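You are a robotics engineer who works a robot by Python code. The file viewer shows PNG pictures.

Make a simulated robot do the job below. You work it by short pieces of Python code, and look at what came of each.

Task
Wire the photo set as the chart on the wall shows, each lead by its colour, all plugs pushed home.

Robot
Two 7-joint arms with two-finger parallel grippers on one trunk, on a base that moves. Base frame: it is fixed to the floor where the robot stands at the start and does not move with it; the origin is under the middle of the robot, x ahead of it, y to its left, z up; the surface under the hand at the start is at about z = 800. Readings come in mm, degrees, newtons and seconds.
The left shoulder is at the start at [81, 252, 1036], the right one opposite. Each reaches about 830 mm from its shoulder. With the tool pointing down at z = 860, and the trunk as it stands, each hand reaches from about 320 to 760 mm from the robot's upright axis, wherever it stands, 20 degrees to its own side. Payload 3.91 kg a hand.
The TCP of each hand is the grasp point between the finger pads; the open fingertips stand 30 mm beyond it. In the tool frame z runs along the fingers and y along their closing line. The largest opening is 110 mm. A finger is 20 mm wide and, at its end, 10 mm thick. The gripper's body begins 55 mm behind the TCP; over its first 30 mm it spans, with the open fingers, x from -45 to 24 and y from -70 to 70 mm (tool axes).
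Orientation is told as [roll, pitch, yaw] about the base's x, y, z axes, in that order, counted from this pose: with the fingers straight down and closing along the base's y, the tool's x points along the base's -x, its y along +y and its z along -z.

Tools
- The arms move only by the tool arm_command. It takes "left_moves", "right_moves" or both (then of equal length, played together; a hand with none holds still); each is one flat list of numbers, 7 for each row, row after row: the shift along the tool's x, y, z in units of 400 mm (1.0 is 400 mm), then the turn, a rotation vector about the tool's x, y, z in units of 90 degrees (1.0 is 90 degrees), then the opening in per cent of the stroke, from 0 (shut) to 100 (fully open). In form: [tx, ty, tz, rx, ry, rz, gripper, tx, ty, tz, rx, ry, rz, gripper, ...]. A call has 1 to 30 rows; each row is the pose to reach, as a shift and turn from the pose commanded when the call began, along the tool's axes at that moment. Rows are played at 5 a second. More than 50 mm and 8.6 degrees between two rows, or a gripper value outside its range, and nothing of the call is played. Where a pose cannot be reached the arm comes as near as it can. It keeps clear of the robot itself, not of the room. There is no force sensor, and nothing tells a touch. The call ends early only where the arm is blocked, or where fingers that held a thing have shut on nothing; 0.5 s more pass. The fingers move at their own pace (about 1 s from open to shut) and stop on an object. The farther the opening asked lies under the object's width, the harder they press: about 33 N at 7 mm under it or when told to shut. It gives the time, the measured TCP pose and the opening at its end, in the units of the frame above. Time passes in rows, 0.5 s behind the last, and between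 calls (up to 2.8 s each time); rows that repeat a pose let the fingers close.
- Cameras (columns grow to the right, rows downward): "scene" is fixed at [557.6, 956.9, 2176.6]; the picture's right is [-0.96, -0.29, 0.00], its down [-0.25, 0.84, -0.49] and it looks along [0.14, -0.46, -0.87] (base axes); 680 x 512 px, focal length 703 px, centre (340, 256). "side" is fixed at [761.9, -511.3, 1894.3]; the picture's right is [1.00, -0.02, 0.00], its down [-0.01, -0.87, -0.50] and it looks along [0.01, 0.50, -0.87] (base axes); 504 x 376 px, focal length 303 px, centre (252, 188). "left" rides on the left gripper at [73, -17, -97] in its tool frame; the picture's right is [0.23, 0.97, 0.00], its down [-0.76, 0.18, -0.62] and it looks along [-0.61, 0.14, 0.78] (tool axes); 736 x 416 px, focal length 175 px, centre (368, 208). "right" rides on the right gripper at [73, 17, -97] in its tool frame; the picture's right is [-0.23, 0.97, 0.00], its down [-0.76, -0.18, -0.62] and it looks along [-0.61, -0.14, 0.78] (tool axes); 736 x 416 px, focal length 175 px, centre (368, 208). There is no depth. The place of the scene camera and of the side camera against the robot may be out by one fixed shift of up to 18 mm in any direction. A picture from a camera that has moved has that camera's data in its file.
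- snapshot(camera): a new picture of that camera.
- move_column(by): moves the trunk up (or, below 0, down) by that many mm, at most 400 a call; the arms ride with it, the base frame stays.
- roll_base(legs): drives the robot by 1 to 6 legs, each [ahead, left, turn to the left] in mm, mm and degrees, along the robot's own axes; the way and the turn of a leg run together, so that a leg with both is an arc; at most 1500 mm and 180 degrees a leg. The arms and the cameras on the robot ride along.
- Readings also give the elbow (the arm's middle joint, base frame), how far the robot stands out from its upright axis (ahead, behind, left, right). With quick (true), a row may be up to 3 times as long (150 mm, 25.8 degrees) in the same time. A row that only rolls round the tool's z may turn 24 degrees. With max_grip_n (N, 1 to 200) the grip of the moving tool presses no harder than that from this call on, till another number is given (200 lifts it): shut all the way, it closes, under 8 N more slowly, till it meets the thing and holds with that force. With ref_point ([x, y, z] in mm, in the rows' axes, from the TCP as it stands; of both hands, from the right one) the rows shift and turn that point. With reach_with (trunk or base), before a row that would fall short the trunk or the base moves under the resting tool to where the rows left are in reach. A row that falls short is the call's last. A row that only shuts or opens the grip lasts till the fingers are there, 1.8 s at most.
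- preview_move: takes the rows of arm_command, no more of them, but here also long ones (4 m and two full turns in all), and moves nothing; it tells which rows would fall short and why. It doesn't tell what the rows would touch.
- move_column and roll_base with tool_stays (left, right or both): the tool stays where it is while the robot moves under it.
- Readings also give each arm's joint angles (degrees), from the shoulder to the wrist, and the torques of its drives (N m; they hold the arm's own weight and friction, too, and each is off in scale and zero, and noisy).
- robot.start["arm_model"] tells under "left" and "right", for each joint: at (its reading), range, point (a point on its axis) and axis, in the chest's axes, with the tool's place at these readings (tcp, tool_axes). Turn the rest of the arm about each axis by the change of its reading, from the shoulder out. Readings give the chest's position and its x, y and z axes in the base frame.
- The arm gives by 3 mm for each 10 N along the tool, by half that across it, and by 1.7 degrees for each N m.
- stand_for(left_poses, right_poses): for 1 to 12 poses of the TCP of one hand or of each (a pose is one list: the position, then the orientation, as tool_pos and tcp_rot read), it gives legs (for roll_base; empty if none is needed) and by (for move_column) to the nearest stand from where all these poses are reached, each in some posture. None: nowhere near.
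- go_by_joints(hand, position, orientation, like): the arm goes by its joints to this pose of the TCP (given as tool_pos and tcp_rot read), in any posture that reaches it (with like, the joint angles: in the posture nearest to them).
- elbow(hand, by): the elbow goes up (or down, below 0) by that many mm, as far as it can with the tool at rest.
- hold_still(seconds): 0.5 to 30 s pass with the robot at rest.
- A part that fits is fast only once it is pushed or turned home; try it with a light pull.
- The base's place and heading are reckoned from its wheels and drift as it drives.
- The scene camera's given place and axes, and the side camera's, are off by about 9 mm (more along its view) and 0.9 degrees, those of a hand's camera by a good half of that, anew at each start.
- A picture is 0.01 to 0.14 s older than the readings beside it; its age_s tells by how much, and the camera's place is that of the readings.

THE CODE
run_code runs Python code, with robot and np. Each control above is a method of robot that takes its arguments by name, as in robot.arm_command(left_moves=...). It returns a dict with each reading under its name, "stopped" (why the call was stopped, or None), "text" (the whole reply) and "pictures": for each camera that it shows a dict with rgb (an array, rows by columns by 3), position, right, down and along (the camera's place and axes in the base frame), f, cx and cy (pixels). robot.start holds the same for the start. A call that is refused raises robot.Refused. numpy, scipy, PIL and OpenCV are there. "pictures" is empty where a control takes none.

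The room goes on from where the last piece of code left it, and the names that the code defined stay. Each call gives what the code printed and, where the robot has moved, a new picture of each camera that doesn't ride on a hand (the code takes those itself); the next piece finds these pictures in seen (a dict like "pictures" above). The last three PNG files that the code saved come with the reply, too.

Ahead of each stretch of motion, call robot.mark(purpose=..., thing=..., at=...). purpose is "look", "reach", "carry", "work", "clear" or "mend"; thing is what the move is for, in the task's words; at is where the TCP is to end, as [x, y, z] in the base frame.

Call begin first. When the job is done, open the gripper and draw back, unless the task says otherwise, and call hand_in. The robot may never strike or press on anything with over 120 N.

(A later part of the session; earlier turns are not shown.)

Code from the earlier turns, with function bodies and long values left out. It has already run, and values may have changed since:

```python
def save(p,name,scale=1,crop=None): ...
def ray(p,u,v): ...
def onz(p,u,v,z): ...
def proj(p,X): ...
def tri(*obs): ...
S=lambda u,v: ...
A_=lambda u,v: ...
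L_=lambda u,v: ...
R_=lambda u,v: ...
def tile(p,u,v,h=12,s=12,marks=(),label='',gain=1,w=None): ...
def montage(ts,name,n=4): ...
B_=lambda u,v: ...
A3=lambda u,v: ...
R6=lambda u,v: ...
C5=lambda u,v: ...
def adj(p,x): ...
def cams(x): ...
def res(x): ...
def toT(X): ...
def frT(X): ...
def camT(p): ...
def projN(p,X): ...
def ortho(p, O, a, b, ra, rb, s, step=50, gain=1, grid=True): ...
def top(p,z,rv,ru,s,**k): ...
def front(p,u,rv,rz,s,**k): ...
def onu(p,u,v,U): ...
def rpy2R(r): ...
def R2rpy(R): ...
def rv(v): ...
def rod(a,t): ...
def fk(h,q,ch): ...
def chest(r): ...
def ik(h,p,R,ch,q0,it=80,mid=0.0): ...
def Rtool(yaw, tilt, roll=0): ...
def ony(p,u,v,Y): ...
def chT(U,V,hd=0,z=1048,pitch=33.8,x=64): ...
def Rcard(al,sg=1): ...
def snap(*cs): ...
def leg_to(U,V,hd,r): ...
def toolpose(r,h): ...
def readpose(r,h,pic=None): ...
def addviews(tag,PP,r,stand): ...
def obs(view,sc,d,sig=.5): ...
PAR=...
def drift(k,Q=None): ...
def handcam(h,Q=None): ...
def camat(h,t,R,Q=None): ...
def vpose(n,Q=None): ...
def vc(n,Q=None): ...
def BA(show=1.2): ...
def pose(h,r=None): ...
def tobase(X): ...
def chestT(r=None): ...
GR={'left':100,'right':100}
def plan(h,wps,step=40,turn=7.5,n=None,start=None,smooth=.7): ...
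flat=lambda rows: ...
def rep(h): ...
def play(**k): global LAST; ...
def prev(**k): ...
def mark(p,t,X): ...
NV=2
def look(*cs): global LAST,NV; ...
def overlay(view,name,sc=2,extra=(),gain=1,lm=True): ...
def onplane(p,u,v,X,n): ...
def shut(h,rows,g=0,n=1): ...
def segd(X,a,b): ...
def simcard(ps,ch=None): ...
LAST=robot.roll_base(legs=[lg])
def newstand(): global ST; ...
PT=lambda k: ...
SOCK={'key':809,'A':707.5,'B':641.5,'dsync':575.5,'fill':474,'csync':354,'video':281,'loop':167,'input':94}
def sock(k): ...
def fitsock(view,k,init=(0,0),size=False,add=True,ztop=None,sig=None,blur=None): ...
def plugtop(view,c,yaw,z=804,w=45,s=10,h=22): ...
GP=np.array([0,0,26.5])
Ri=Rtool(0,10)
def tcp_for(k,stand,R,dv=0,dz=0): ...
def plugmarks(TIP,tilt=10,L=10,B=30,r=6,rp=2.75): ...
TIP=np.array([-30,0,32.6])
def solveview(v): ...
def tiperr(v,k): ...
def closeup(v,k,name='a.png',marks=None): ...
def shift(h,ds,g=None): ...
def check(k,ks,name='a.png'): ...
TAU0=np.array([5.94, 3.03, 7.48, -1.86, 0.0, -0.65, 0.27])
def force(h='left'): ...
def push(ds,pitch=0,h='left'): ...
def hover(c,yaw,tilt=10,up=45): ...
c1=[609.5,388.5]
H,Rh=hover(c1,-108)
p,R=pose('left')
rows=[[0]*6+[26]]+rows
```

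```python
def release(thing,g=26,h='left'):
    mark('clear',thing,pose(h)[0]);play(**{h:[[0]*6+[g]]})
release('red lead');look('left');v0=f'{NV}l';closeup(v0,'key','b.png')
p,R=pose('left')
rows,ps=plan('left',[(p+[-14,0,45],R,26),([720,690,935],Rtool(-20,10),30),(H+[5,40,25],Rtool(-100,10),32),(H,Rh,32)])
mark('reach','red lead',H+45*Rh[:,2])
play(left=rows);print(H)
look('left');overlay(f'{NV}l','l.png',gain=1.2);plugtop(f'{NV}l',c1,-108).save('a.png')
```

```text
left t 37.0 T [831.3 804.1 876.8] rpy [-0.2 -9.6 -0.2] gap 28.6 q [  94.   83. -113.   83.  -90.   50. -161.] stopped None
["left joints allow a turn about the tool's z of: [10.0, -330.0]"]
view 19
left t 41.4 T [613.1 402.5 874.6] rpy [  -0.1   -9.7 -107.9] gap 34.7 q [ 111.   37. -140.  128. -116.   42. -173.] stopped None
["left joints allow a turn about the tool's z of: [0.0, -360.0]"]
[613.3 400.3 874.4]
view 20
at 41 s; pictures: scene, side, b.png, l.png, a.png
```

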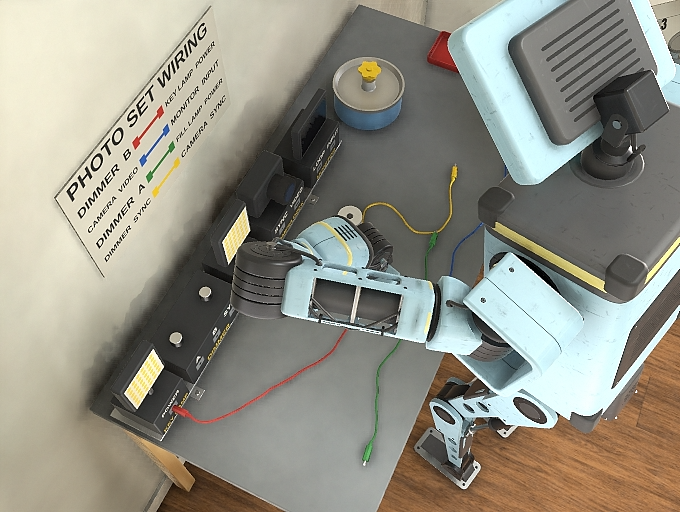

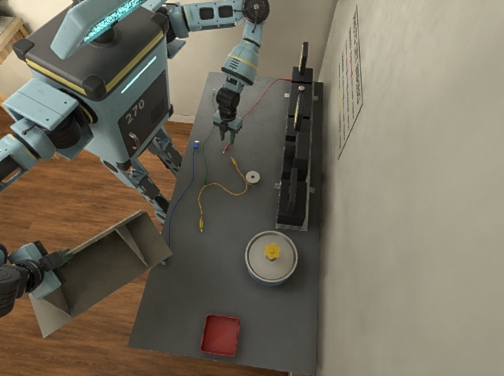

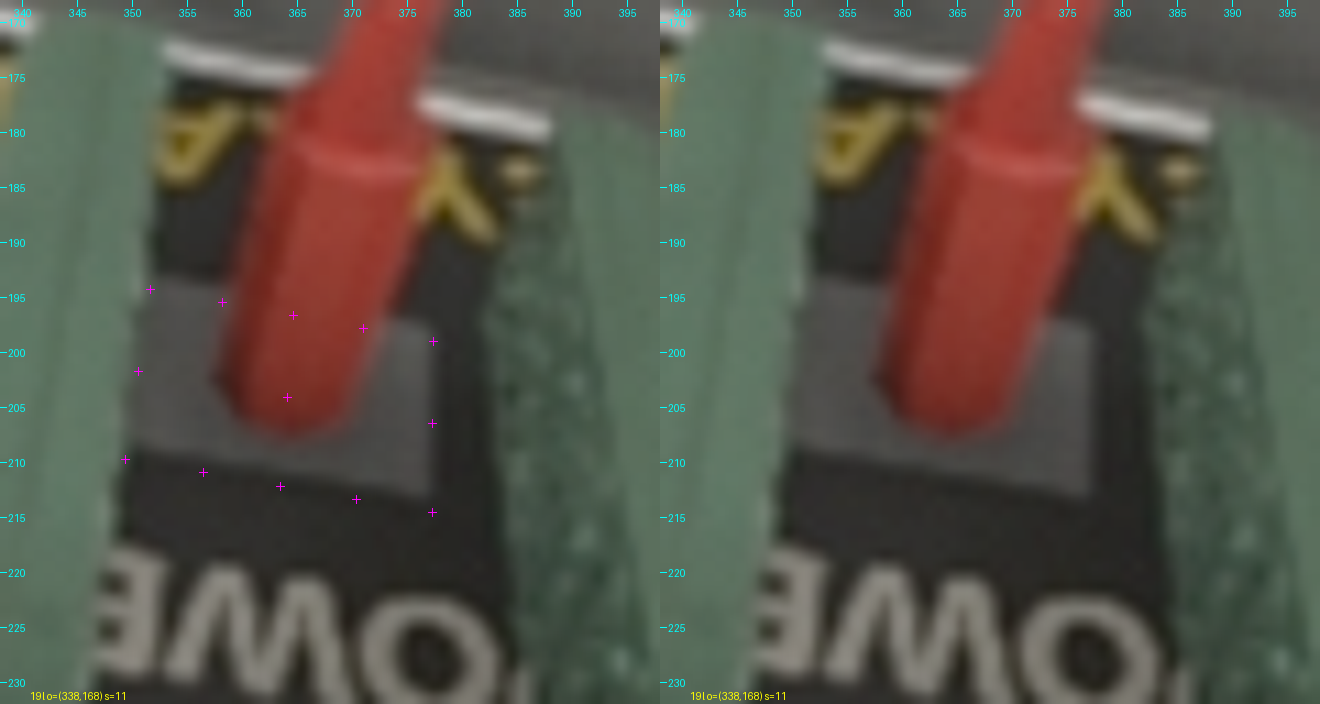

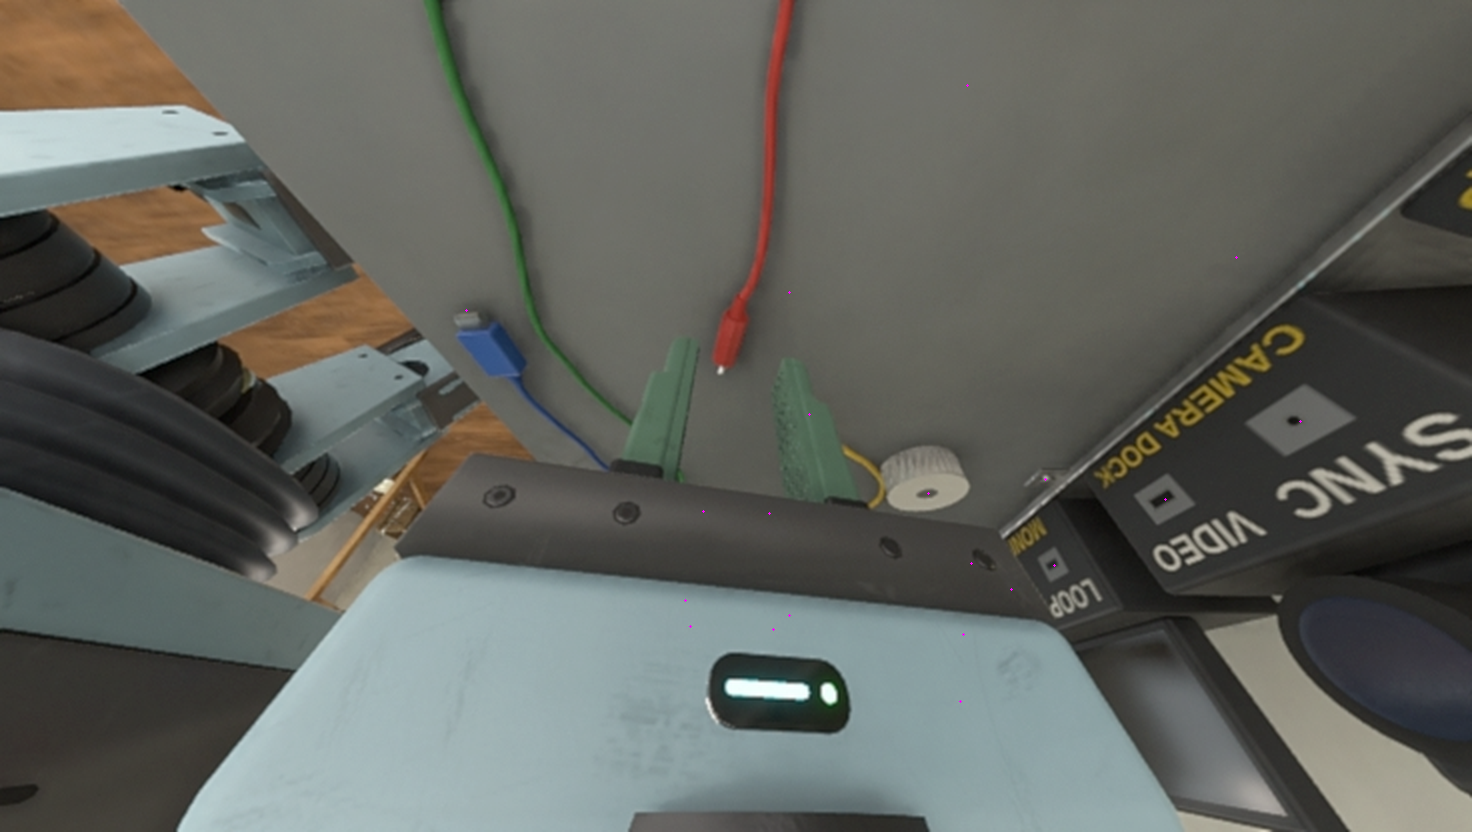

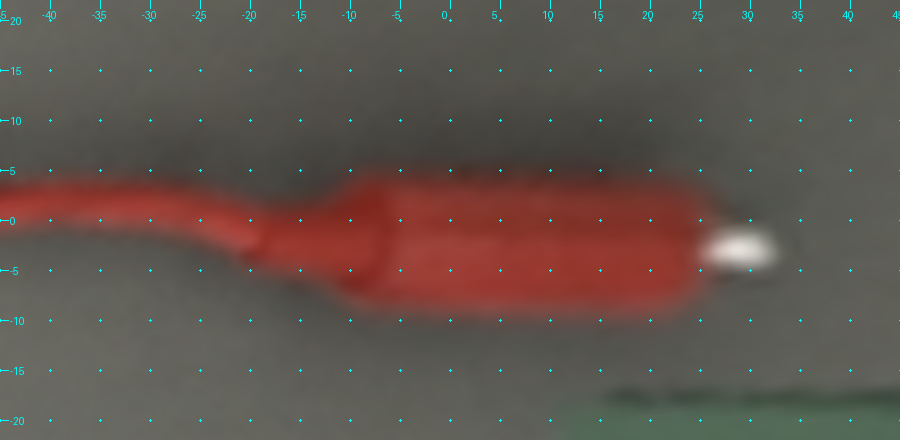

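```python
for k in('A','B','dsync'): fitsock('19l',k)
for k,i in(('csync',(-2,-1)),('video',(-3,-1)),('loop',(-3,-1))): fitsock('20l',k,i)
BA(1.5)
for k in SOCK: print(k,sock(k))
print(PAR[('v','20l')].round(2).tolist())
def offs(c,yaw,a,b): return list(np.array(c[:2])+(rv([0,0,yaw])@[a,b,0])[:2])
c2=offs(c1,-108,.7,-2.3);plugtop('20l',c2,-108.5).save('a.png')
def grip_rows(c,yaw,view,tilt=10,g=24,z=804):
    Rg=Rtool(yaw,tilt);X=np.array([c[0],c[1],z])-Rg@GP
    rows,_=plan('left',[(X,Rg,g)],step=20,start=vpose(view));return shut('left',rows),X
rows,X=grip_rows(c2,-108.5,'20l');prev(left=rows)
```

```text
19l A dV,dZ,w,h [-1.21, -1.58, 26.0, 20.0] rms 5.4 n 1096
19l B dV,dZ,w,h [-1.76, -1.52, 26.0, 20.0] rms 4.5 n 1312
19l dsync dV,dZ,w,h [-2.31, -1.37, 26.0, 20.0] rms 4.2 n 1597
20l csync dV,dZ,w,h [-0.98, -1.15, 26.0, 20.0] rms 2.8 n 2047
20l video dV,dZ,w,h [-1.41, -1.06, 26.0, 20.0] rms 3.2 n 826
20l loop dV,dZ,w,h [-2.19, -0.92, 26.0, 20.0] rms 2.5 n 295
left [4.45, -1.05, -2.74, -0.16, -0.58, 0.21] +- [0.26, 0.26, 0.33, 0.05, 0.06, 0.06]
right [1.19, 5.19, -8.54, 0.09, 0.07, 0.09] +- [0.36, 0.3, 0.38, 0.07, 0.09, 0.08]
g [797.27, 858.49, 849.13, 0.07] +- [0.64, 0.83, 0.41, 0.09]
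('st', 1) [-0.8, -0.85, -0.09] +- [0.9, 1.02, 0.09]
('st', 2) [-0.14, -1.9, -0.14] +- [0.79, 0.93, 0.09]
  res 0r card bot R [1.3 0.8]
key [858.9 805.5 849.1]
A [858.8 705.4 849.1]
B [858.7 640.6 849.1]
dsync [858.7 575.6 849.2]
fill [858.5 475.7 849.1]
csync [858.4 356.5 849.1]
video [858.3 284.4 849.1]
loop [858.2 171.7 849.2]
input [858.1  99.6 849.1]
[0.23, 0.06, 0.14, 0.02, -0.04, 0.06]
{'left': 5} every row is in reach
at 41 s; pictures: scene, side, a.png
```

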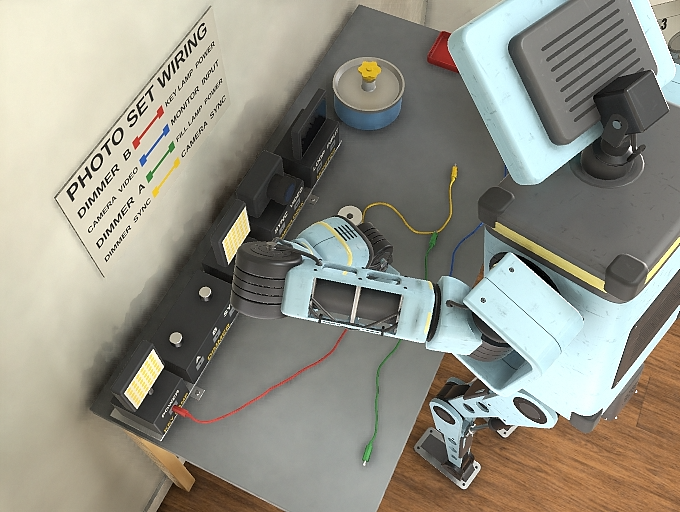

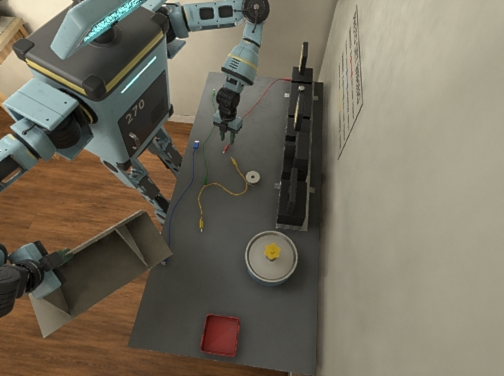

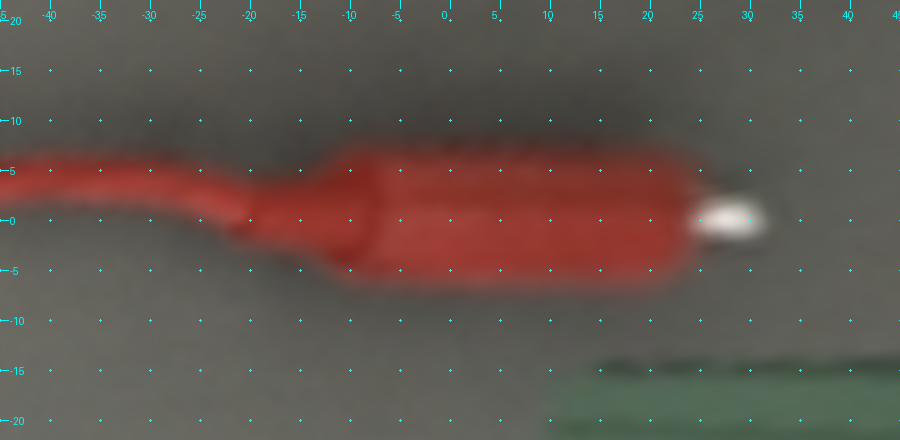

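```python
mark('reach','red lead',X)
play(left=rows);print(X)
look('left');vg=f'{NV}l';overlay(vg,'l.png',gain=1.2)
for k in('csync','video'): fitsock(vg,k)
solveview(vg);t,R=vpose(vg)
tipw=np.array(offs(c2,-108.5,30,0)+[804.]);TIPn=R.T@(tipw-t);print(t,TIPn)
montage([tile(vc(v),368,190,28,12,plugmarks(TT*[1,0,1]),v,gain=1.4,w=22) for v,TT in(('9l',TIP),(vg,TIPn))],'a.png')
```

```text
left t 43.2 T [609.  392.4 831.5] rpy [   0.1  -10.3 -108.8] gap 11.6 q [ 104.   34. -139.  123. -122.   41. -170.] stopped None
["left joints allow a turn about the tool's z of: [10.0, -360.0]"]
[608.6 392.9 830.1]
view 21
21l csync dV,dZ,w,h [-1.2, 0.5, 26.0, 20.0] rms 2.2 n 1569
21l video dV,dZ,w,h [-1.1, 0.51, 26.0, 20.0] rms 2.4 n 1559
view corr [0.01, 0.77, -0.27, 0.04, 0.05, 0.07] res [ 0.5 -0.8 -0.5  0.1]
[608.7 393.1 831.2] [-29.5  -0.   33. ]
at 43 s; pictures: scene, side, l.png, a.png
```

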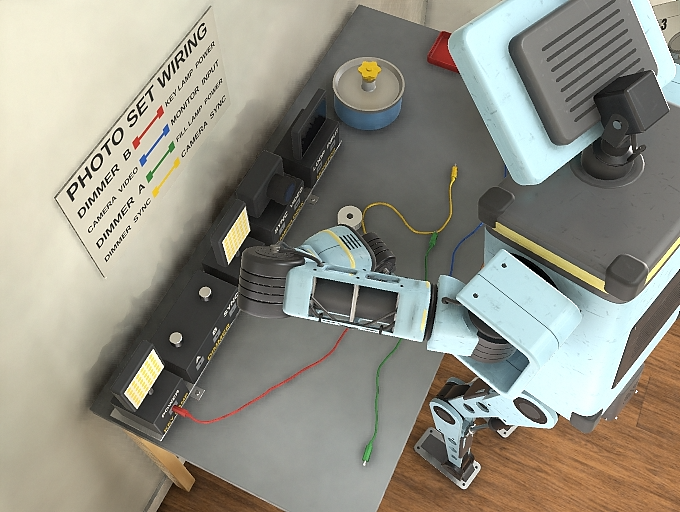

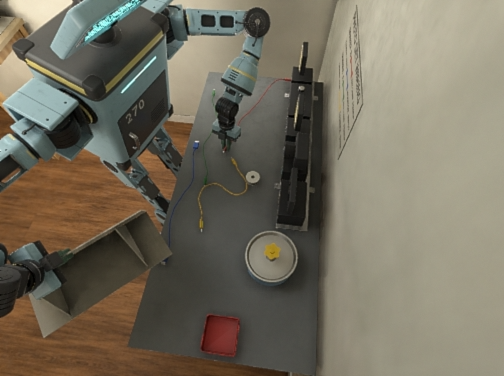

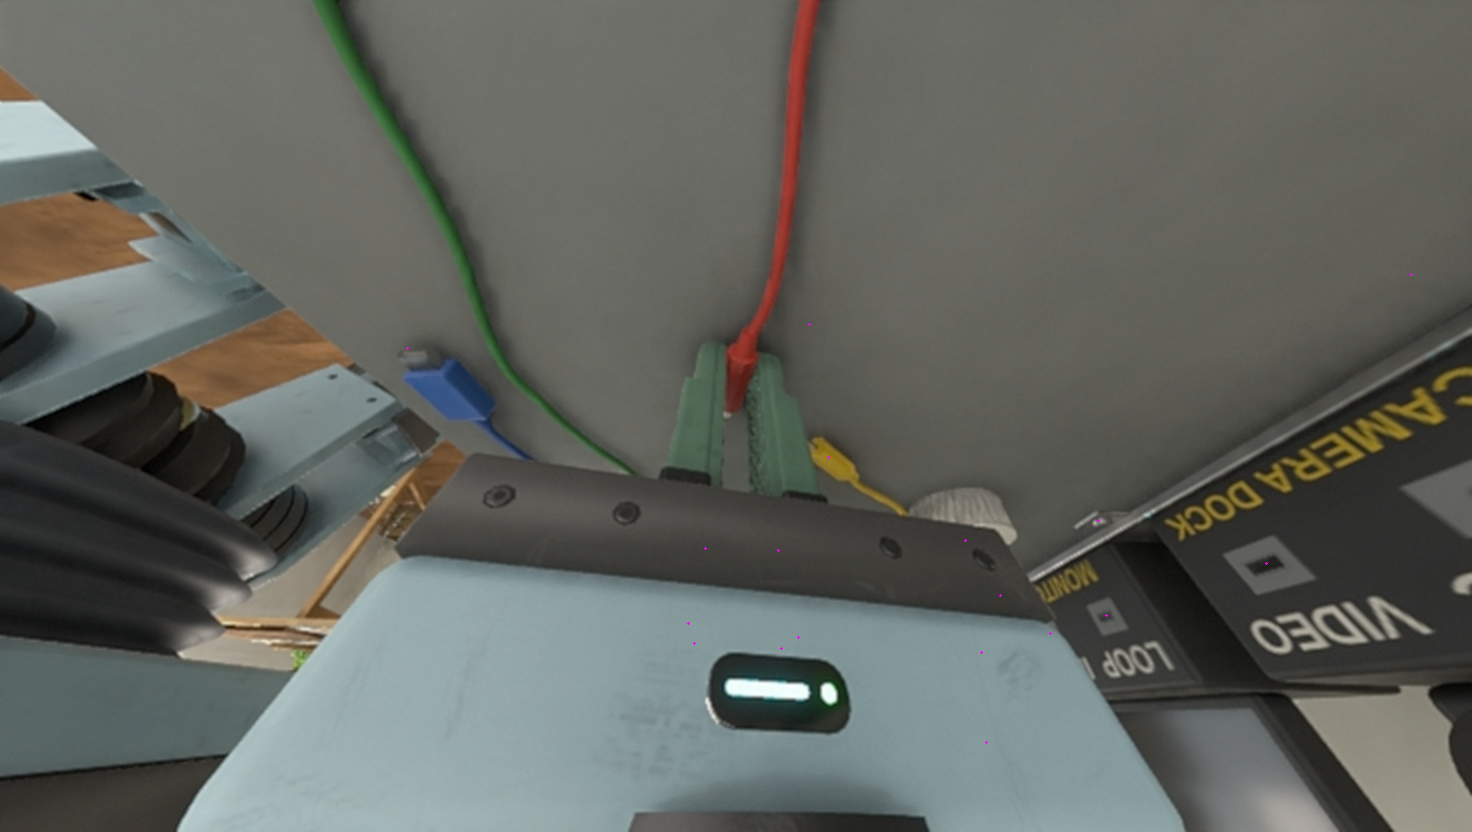

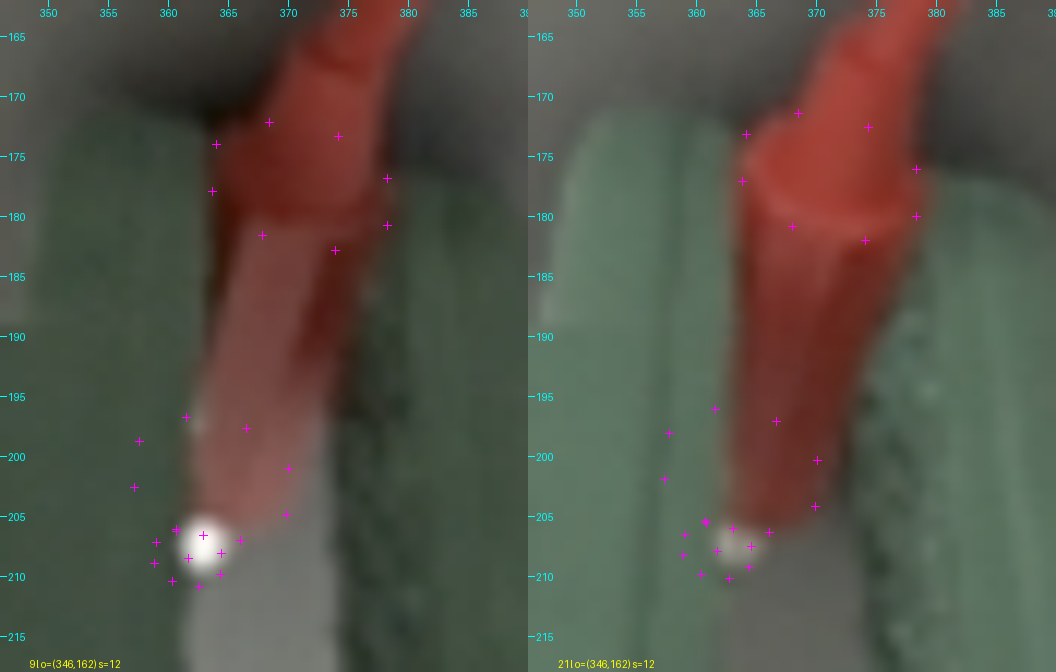

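```python
TIP=np.array([-30,0,31.8])
E=tcp_for('B',7,Ri);p,R=vpose(vg)
rows,ps=plan('left',[(p+[5,10,50],Rtool(-100,10)),([710,560,895],Rtool(-35,10)),(E+[-35,-4,3],Rtool(-2,10)),(E,Ri)],step=35,start=(p,R))
prev(left=rows)
mark('carry','red lead',E)
play(left=rows)
e=check('B',('A','dsync','fill'));overlay(f'{NV}l','l.png',gain=1.2)
```

```text
{'left': 18} every row is in reach
left t 47.2 T [817.7 640.7 873.4] rpy [ -0.2 -10.1  -0. ] gap 11.5 q [  98.   73. -116.  101. -107.   54. -126.] stopped None
["left joints allow a turn about the tool's z of: [50.0, -300.0]"]
view 22
22l A dV,dZ,w,h [-0.14, 1.2, 26.0, 20.0] rms 6.1 n 724
22l dsync dV,dZ,w,h [0.37, 1.0, 26.0, 20.0] rms 3.4 n 991
22l fill dV,dZ,w,h [1.28, 1.04, 26.0, 20.0] rms 3.8 n 1289
view corr [-0.7, -0.17, -0.45, -0.06, 0.02, -0.06] res [-0.2  0.7 -0.5 -0.6  0.2 -0.3]
tip - socket [-6.48, -0.57, -2.49] rpy [ -0.3 -10.   -0.1]
torques [8.1, 2.53, 7.65, 0.55, -0.02, -0.65, 0.28]
at 47 s; pictures: scene, side, a.png, l.png
```

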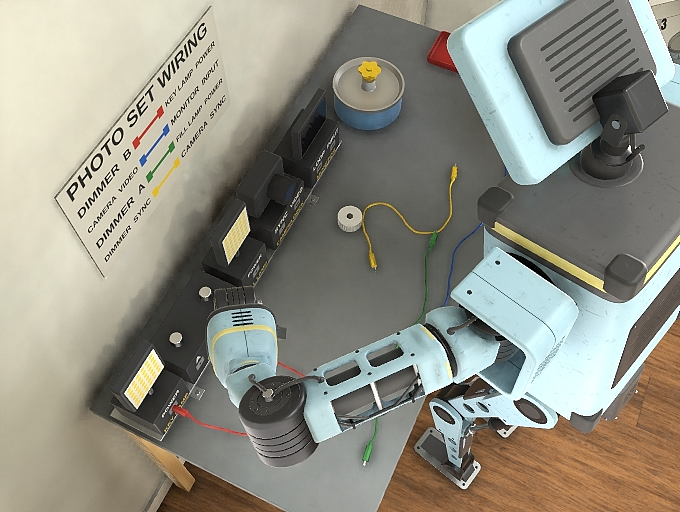

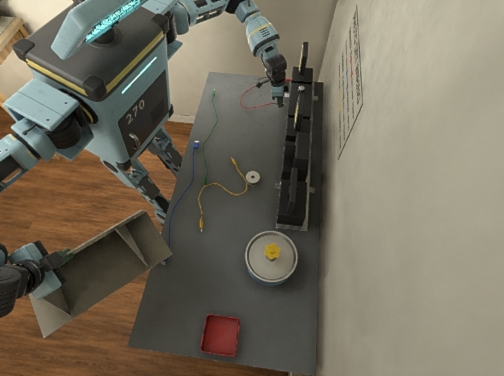

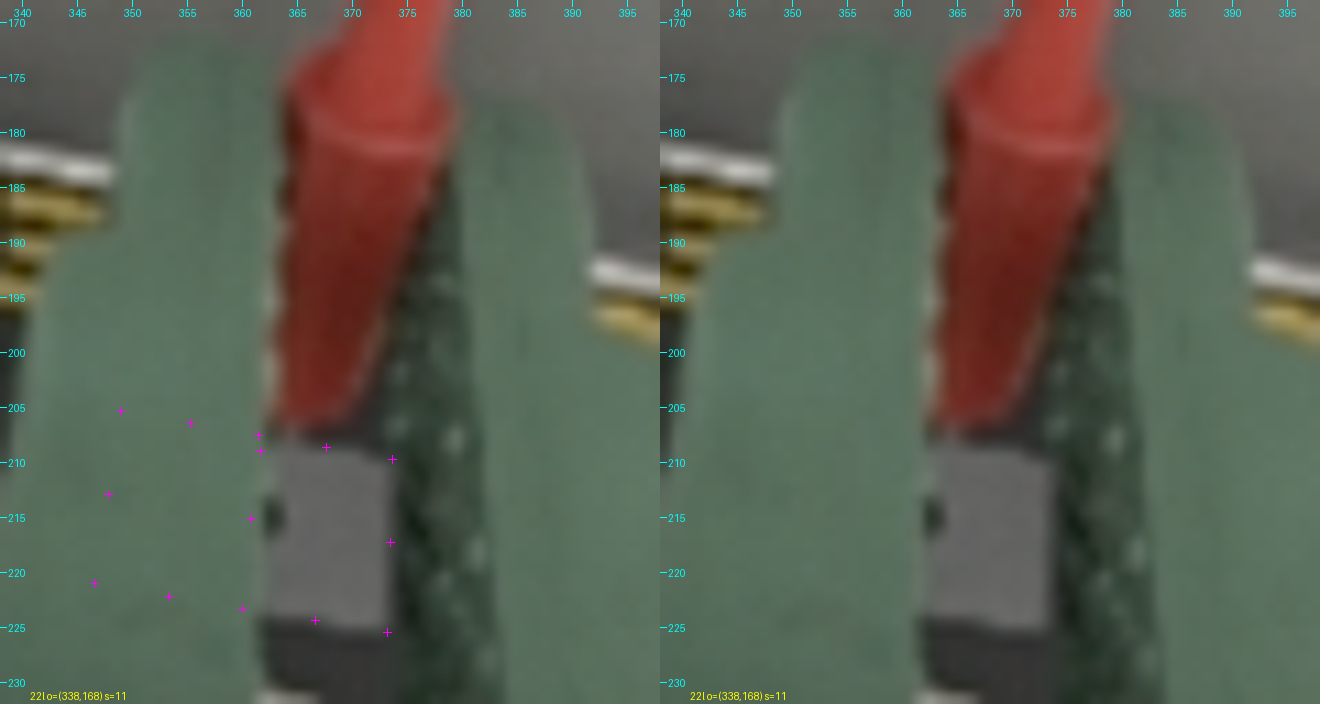

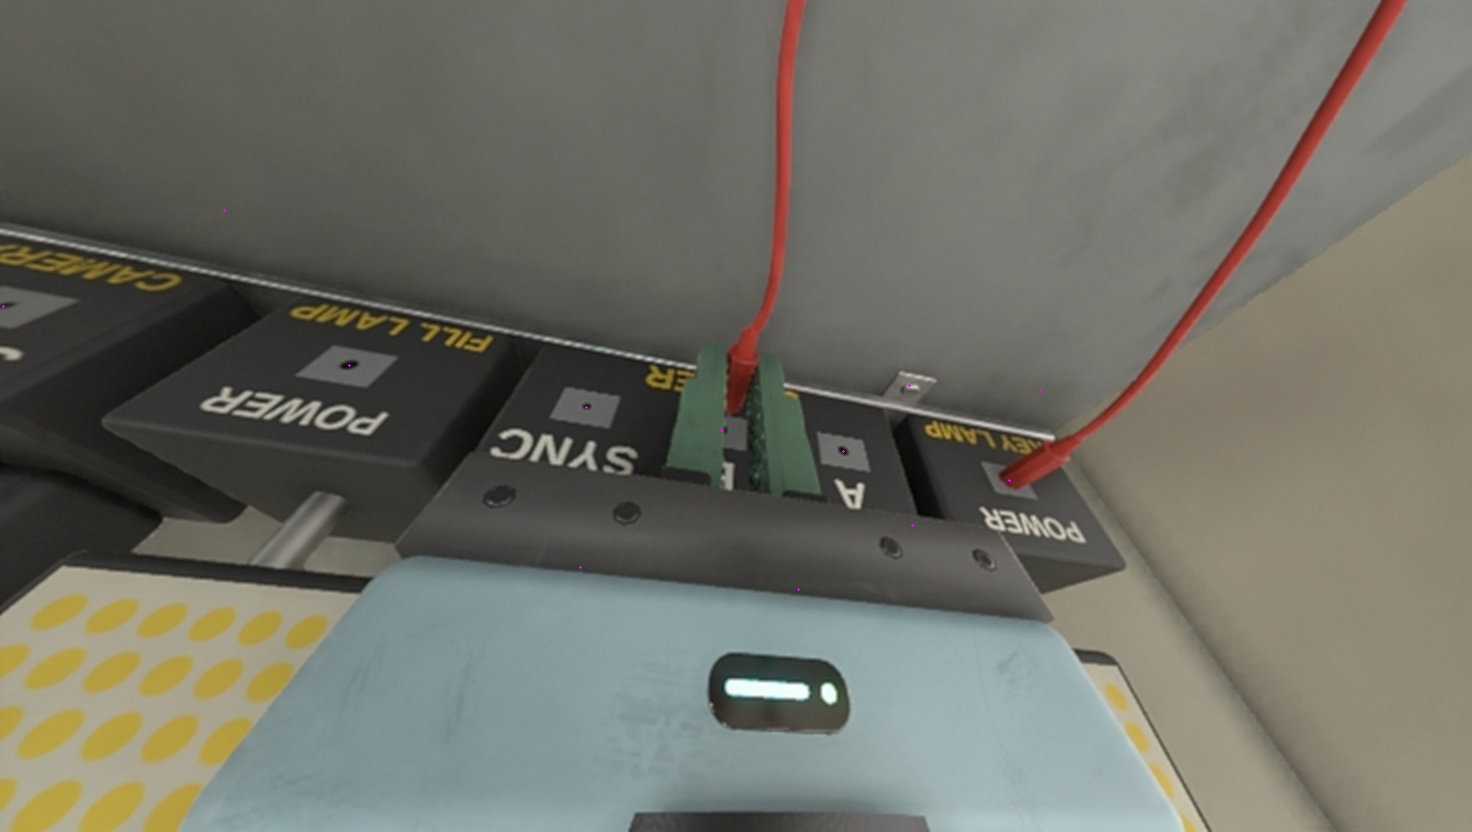

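```python
def enter(k,ks,e,thing,depth=4.5,dv=0,dz=0):
    global TAU0
    TAU0=np.array(LAST['left_joint torques'])
    mark('work',thing,tcp_for(k,-11,pose('left')[1]))
    D=-e[0];c=[-e[1]+dv,-e[2]+dz]
    play(left=push([[max(D-4,.5),*c],[D-1,*c],[D+depth/2,*c],[D+depth,*c]]))
    e=check(k,ks);F=force();return e,F
def home(k,ks,more=16,pitch=2):
    play(left=push([[more*f,0,.5*f] for f in(.25,.5,.75,1)],pitch))
    e=check(k,ks,'b.png');F=force();return e,F
e,F=enter('B',('A','dsync','fill'),e,'red lead')
if F[0]<7 and e[0]>2.3: e,F=home('B',('A','dsync','fill'))
```

```text
left t 48.5 T [826.1 640.8 874.5] rpy [ -0.2 -10.   -0.1] gap 11.7 q [  98.   72. -116.   99. -106.   54. -128.] stopped None
["left joints allow a turn about the tool's z of: [40.0, -300.0]"]
view 23
23l A dV,dZ,w,h [0.2, -0.03, 26.0, 20.0] rms 4.6 n 743
23l dsync dV,dZ,w,h [0.1, -0.14, 26.0, 20.0] rms 3.7 n 1021
23l fill dV,dZ,w,h [0.52, -0.07, 26.0, 20.0] rms 3.6 n 1334
view corr [-0.1, -0.12, 0.16, -0.05, -0.0, -0.05] res [-0.3  0.6 -0.4 -0.2  0.3 -0.2]
tip - socket [3.29, 0.01, -0.52] rpy [-0.2 -9.9 -0.1]
torques [8.97, 0.93, 8.5, -0.9, -0.08, -0.58, 0.23]
force on socket [0.8 0.6 0.8]
left t 49.7 T [836.3 640.3 874.3] rpy [ -0.1 -11.2  -0.1] gap 11.7 q [  99.   70. -118.   97. -106.   52. -128.] stopped None
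["left joints allow a turn about the tool's z of: [40.0, -300.0]"]
view 24
24l A dV,dZ,w,h [-0.34, 0.46, 26.0, 20.0] rms 5.2 n 790
24l dsync dV,dZ,w,h [-0.36, 0.55, 26.0, 20.0] rms 3.7 n 1108
24l fill dV,dZ,w,h [0.11, 0.75, 26.0, 20.0] rms 4.0 n 1482
view corr [-0.15, 0.34, -0.37, 0.02, 0.01, -0.05] res [-0.3  0.7 -0.1 -0.1  0.3 -0.3]
tip - socket [12.85, -0.04, -0.53] rpy [ -0.1 -11.1  -0.1]
torques [12.66, 0.21, 11.18, -5.43, -1.47, -2.9, 0.24]
force on socket [18.  -1.2 -7.4]
at 50 s; pictures: scene, side, a.png, b.png
```

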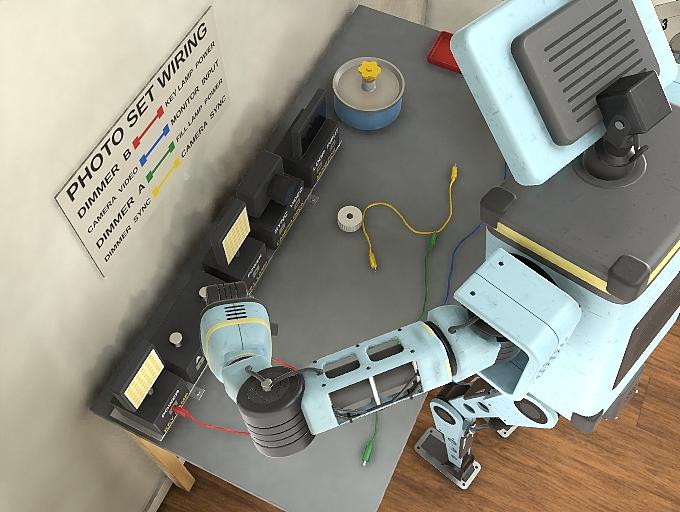

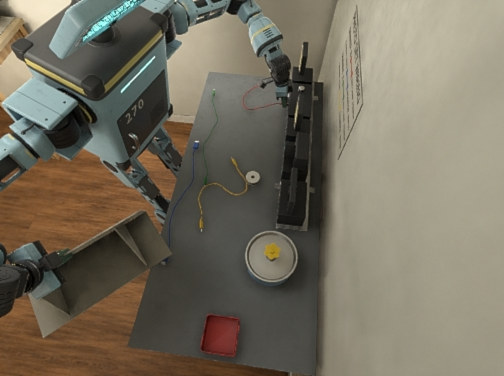

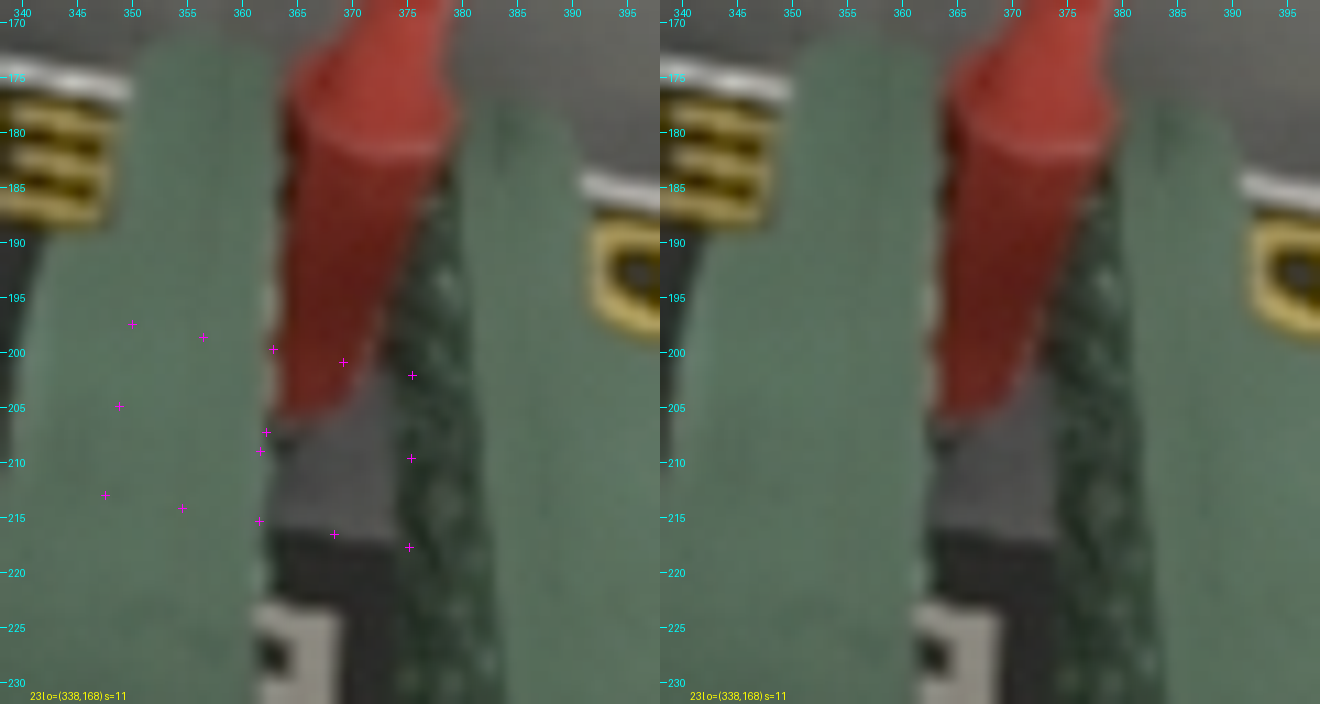

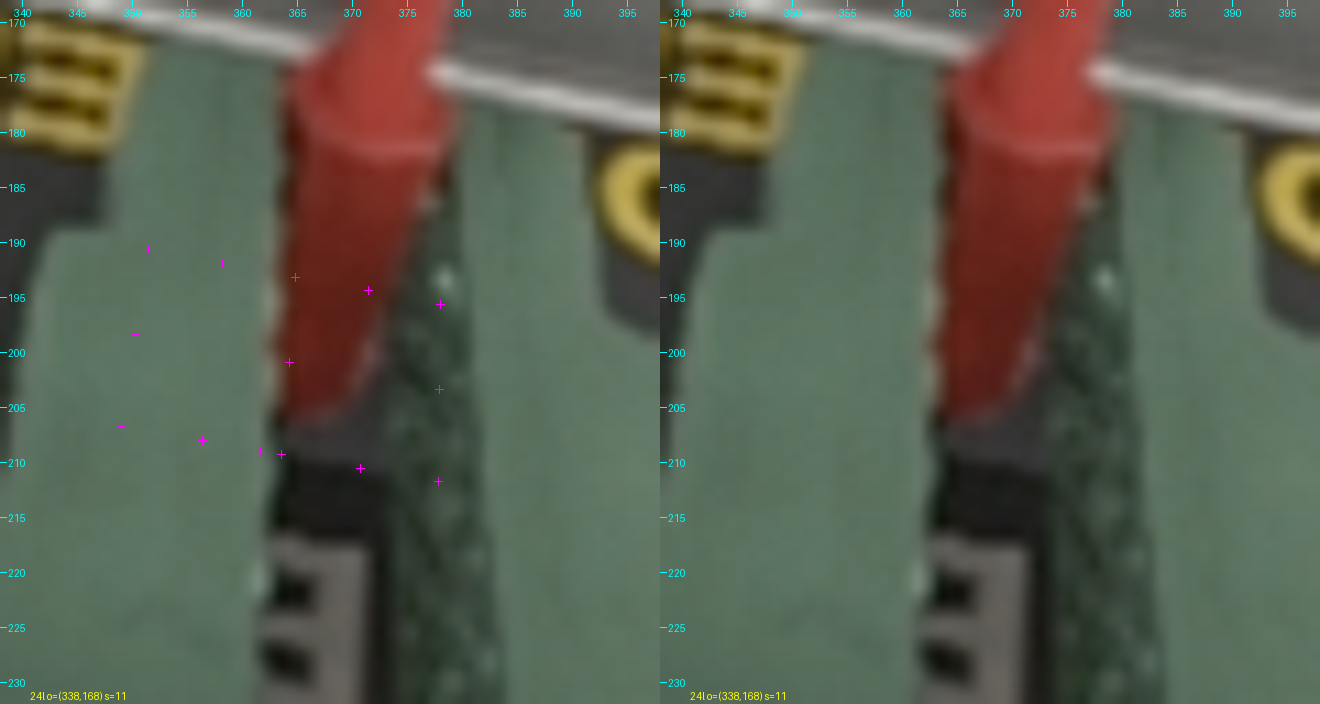

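```python
def tug(k,ks,back,pitch=2):
    play(left=push([[-back/2,0,-.4],[-back,0,-1]],-pitch))
    e=check(k,ks);F=force();return e,F
e,F=tug('B',('A','dsync','fill'),9.7)
print('lens',tri((vc('8l'),229/2,627/2),(vc('9l'),108/2,740/2),(vc('6l'),151/2,132/2),(vc('2r'),634/2,381/2)))
look('right');overlay(f'{NV}r','r.png',gain=1.3,sc=2,lm=False)
c1=offs([635,343],126,-30,0);H,Rh=hover(c1,126)
def transit(H,Rh,via,g=32,out=(-14,0,45)):
    p,R=pose('left');g0=GR['left']
    return plan('left',[(p+out,R,g0)]+[(a,b,g) for a,b in via]+[(H,Rh,g)])[0]
via=[([750,500,945],Rtool(55,10)),(H+[8,12,25],Rtool(115,10))]
prev(left=transit(H,Rh,via))
```

```text
left t 50.6 T [836.5 640.3 874.7] rpy [  0.  -10.3  -0. ] gap 11.7 q [  99.   70. -117.   97. -105.   53. -128.] stopped None
["left joints allow a turn about the tool's z of: [40.0, -300.0]"]
view 25
25l A dV,dZ,w,h [-0.5, 0.41, 26.0, 20.0] rms 4.4 n 777
25l dsync dV,dZ,w,h [-0.29, 0.56, 26.0, 20.0] rms 3.2 n 1100
25l fill dV,dZ,w,h [0.59, 0.82, 26.0, 20.0] rms 3.4 n 1484
view corr [-0.39, 0.36, -0.13, 0.0, 0.01, -0.09] res [-0.2  0.9 -0.4 -0.   0.3 -0.4]
tip - socket [12.74, -0.1, -0.66] rpy [  0.1 -10.2  -0. ]
torques [8.43, 1.89, 6.97, 0.78, 0.6, -0.05, 0.22]
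force on socket [-4.7  0.3  2.7]
lens (array([857.9, 311.3, 933. ]), [0.1, 0.1, 0.3, 0.3])
view 26
{'left': 20} every row is in reach
at 51 s; pictures: scene, side, a.png, r.png
```

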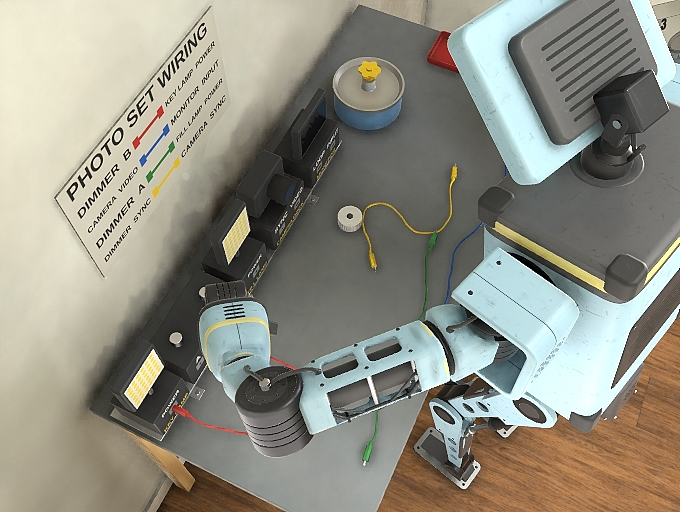

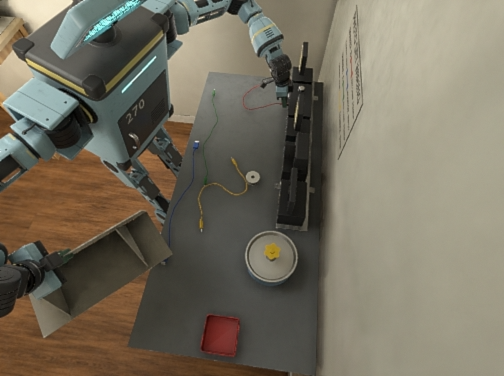

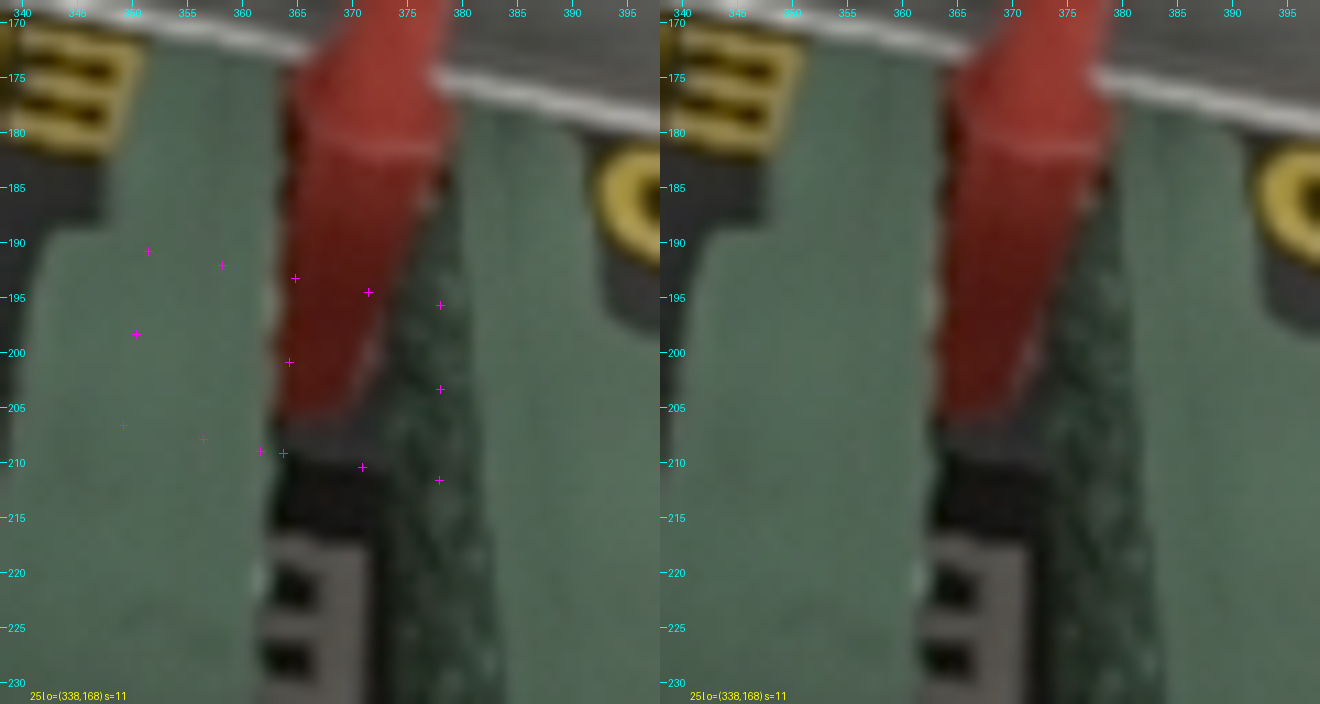

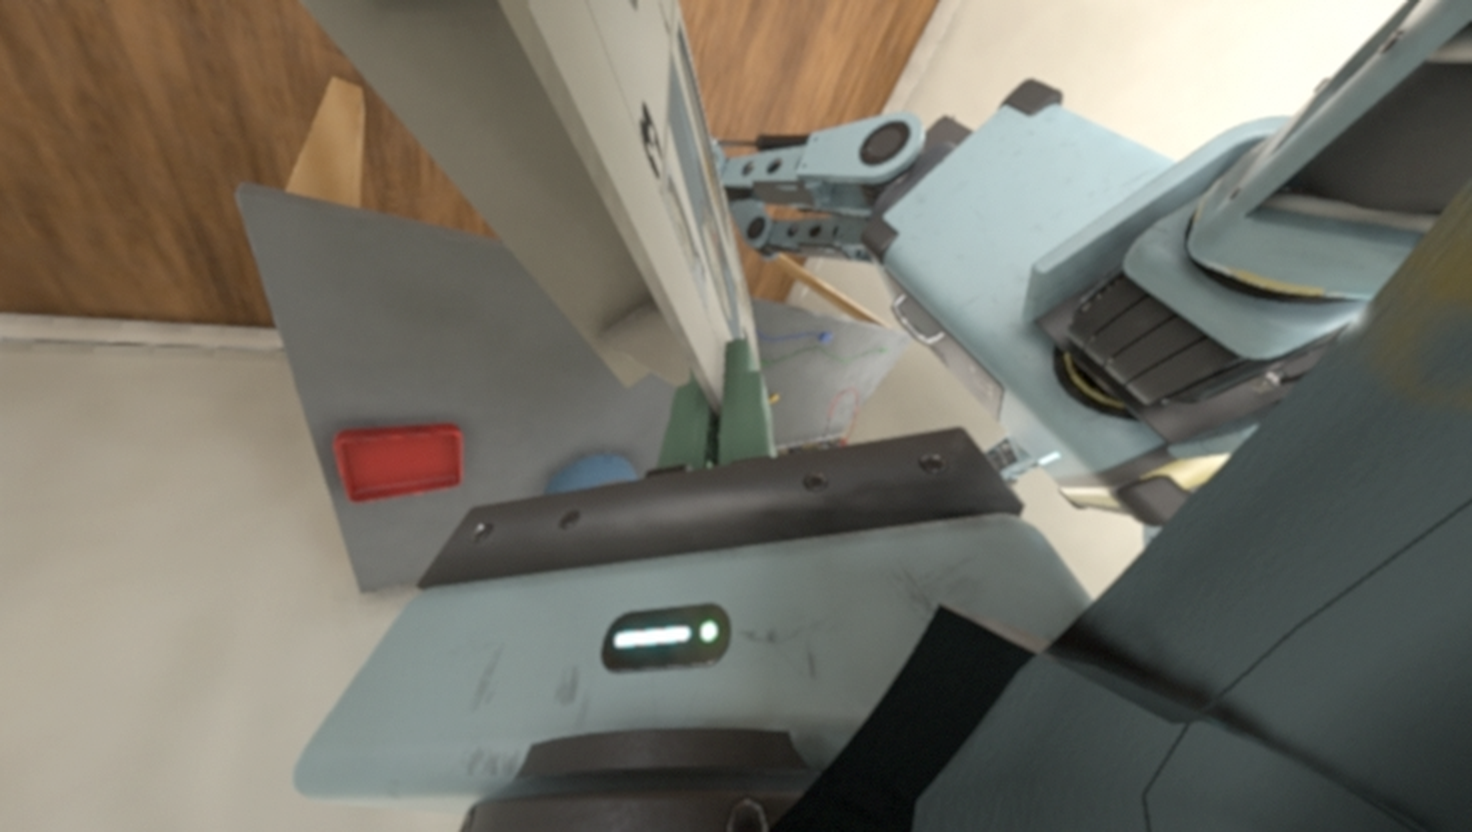

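```python
release('red lead');look('left');closeup(f'{NV}l','B','b.png')
mark('reach','yellow lead',H+45*Rh[:,2])
play(left=transit(H,Rh,via));print(H)
look('left');vh=f'{NV}l';overlay(vh,'l.png',gain=1.2);plugtop(vh,c1,126).save('a.png')
```

```text
left t 51.1 T [832.9 641.  873.7] rpy [ -0.2 -10.1  -0. ] gap 28.5 q [  99.   70. -117.   97. -105.   53. -128.] stopped None
["left joints allow a turn about the tool's z of: [40.0, -300.0]"]
view 27
left t 55.7 T [661.  308.3 874.4] rpy [ -0.1 -10.3 126.3] gap 34.6 q [  88.   24. -104.  101. -100.   82.   44.] stopped None
["left joints allow a turn about the tool's z of: [210.0, -130.0]"]
[659.9 308.7 874.4]
view 28
at 56 s; pictures: scene, side, b.png, l.png, a.png
```

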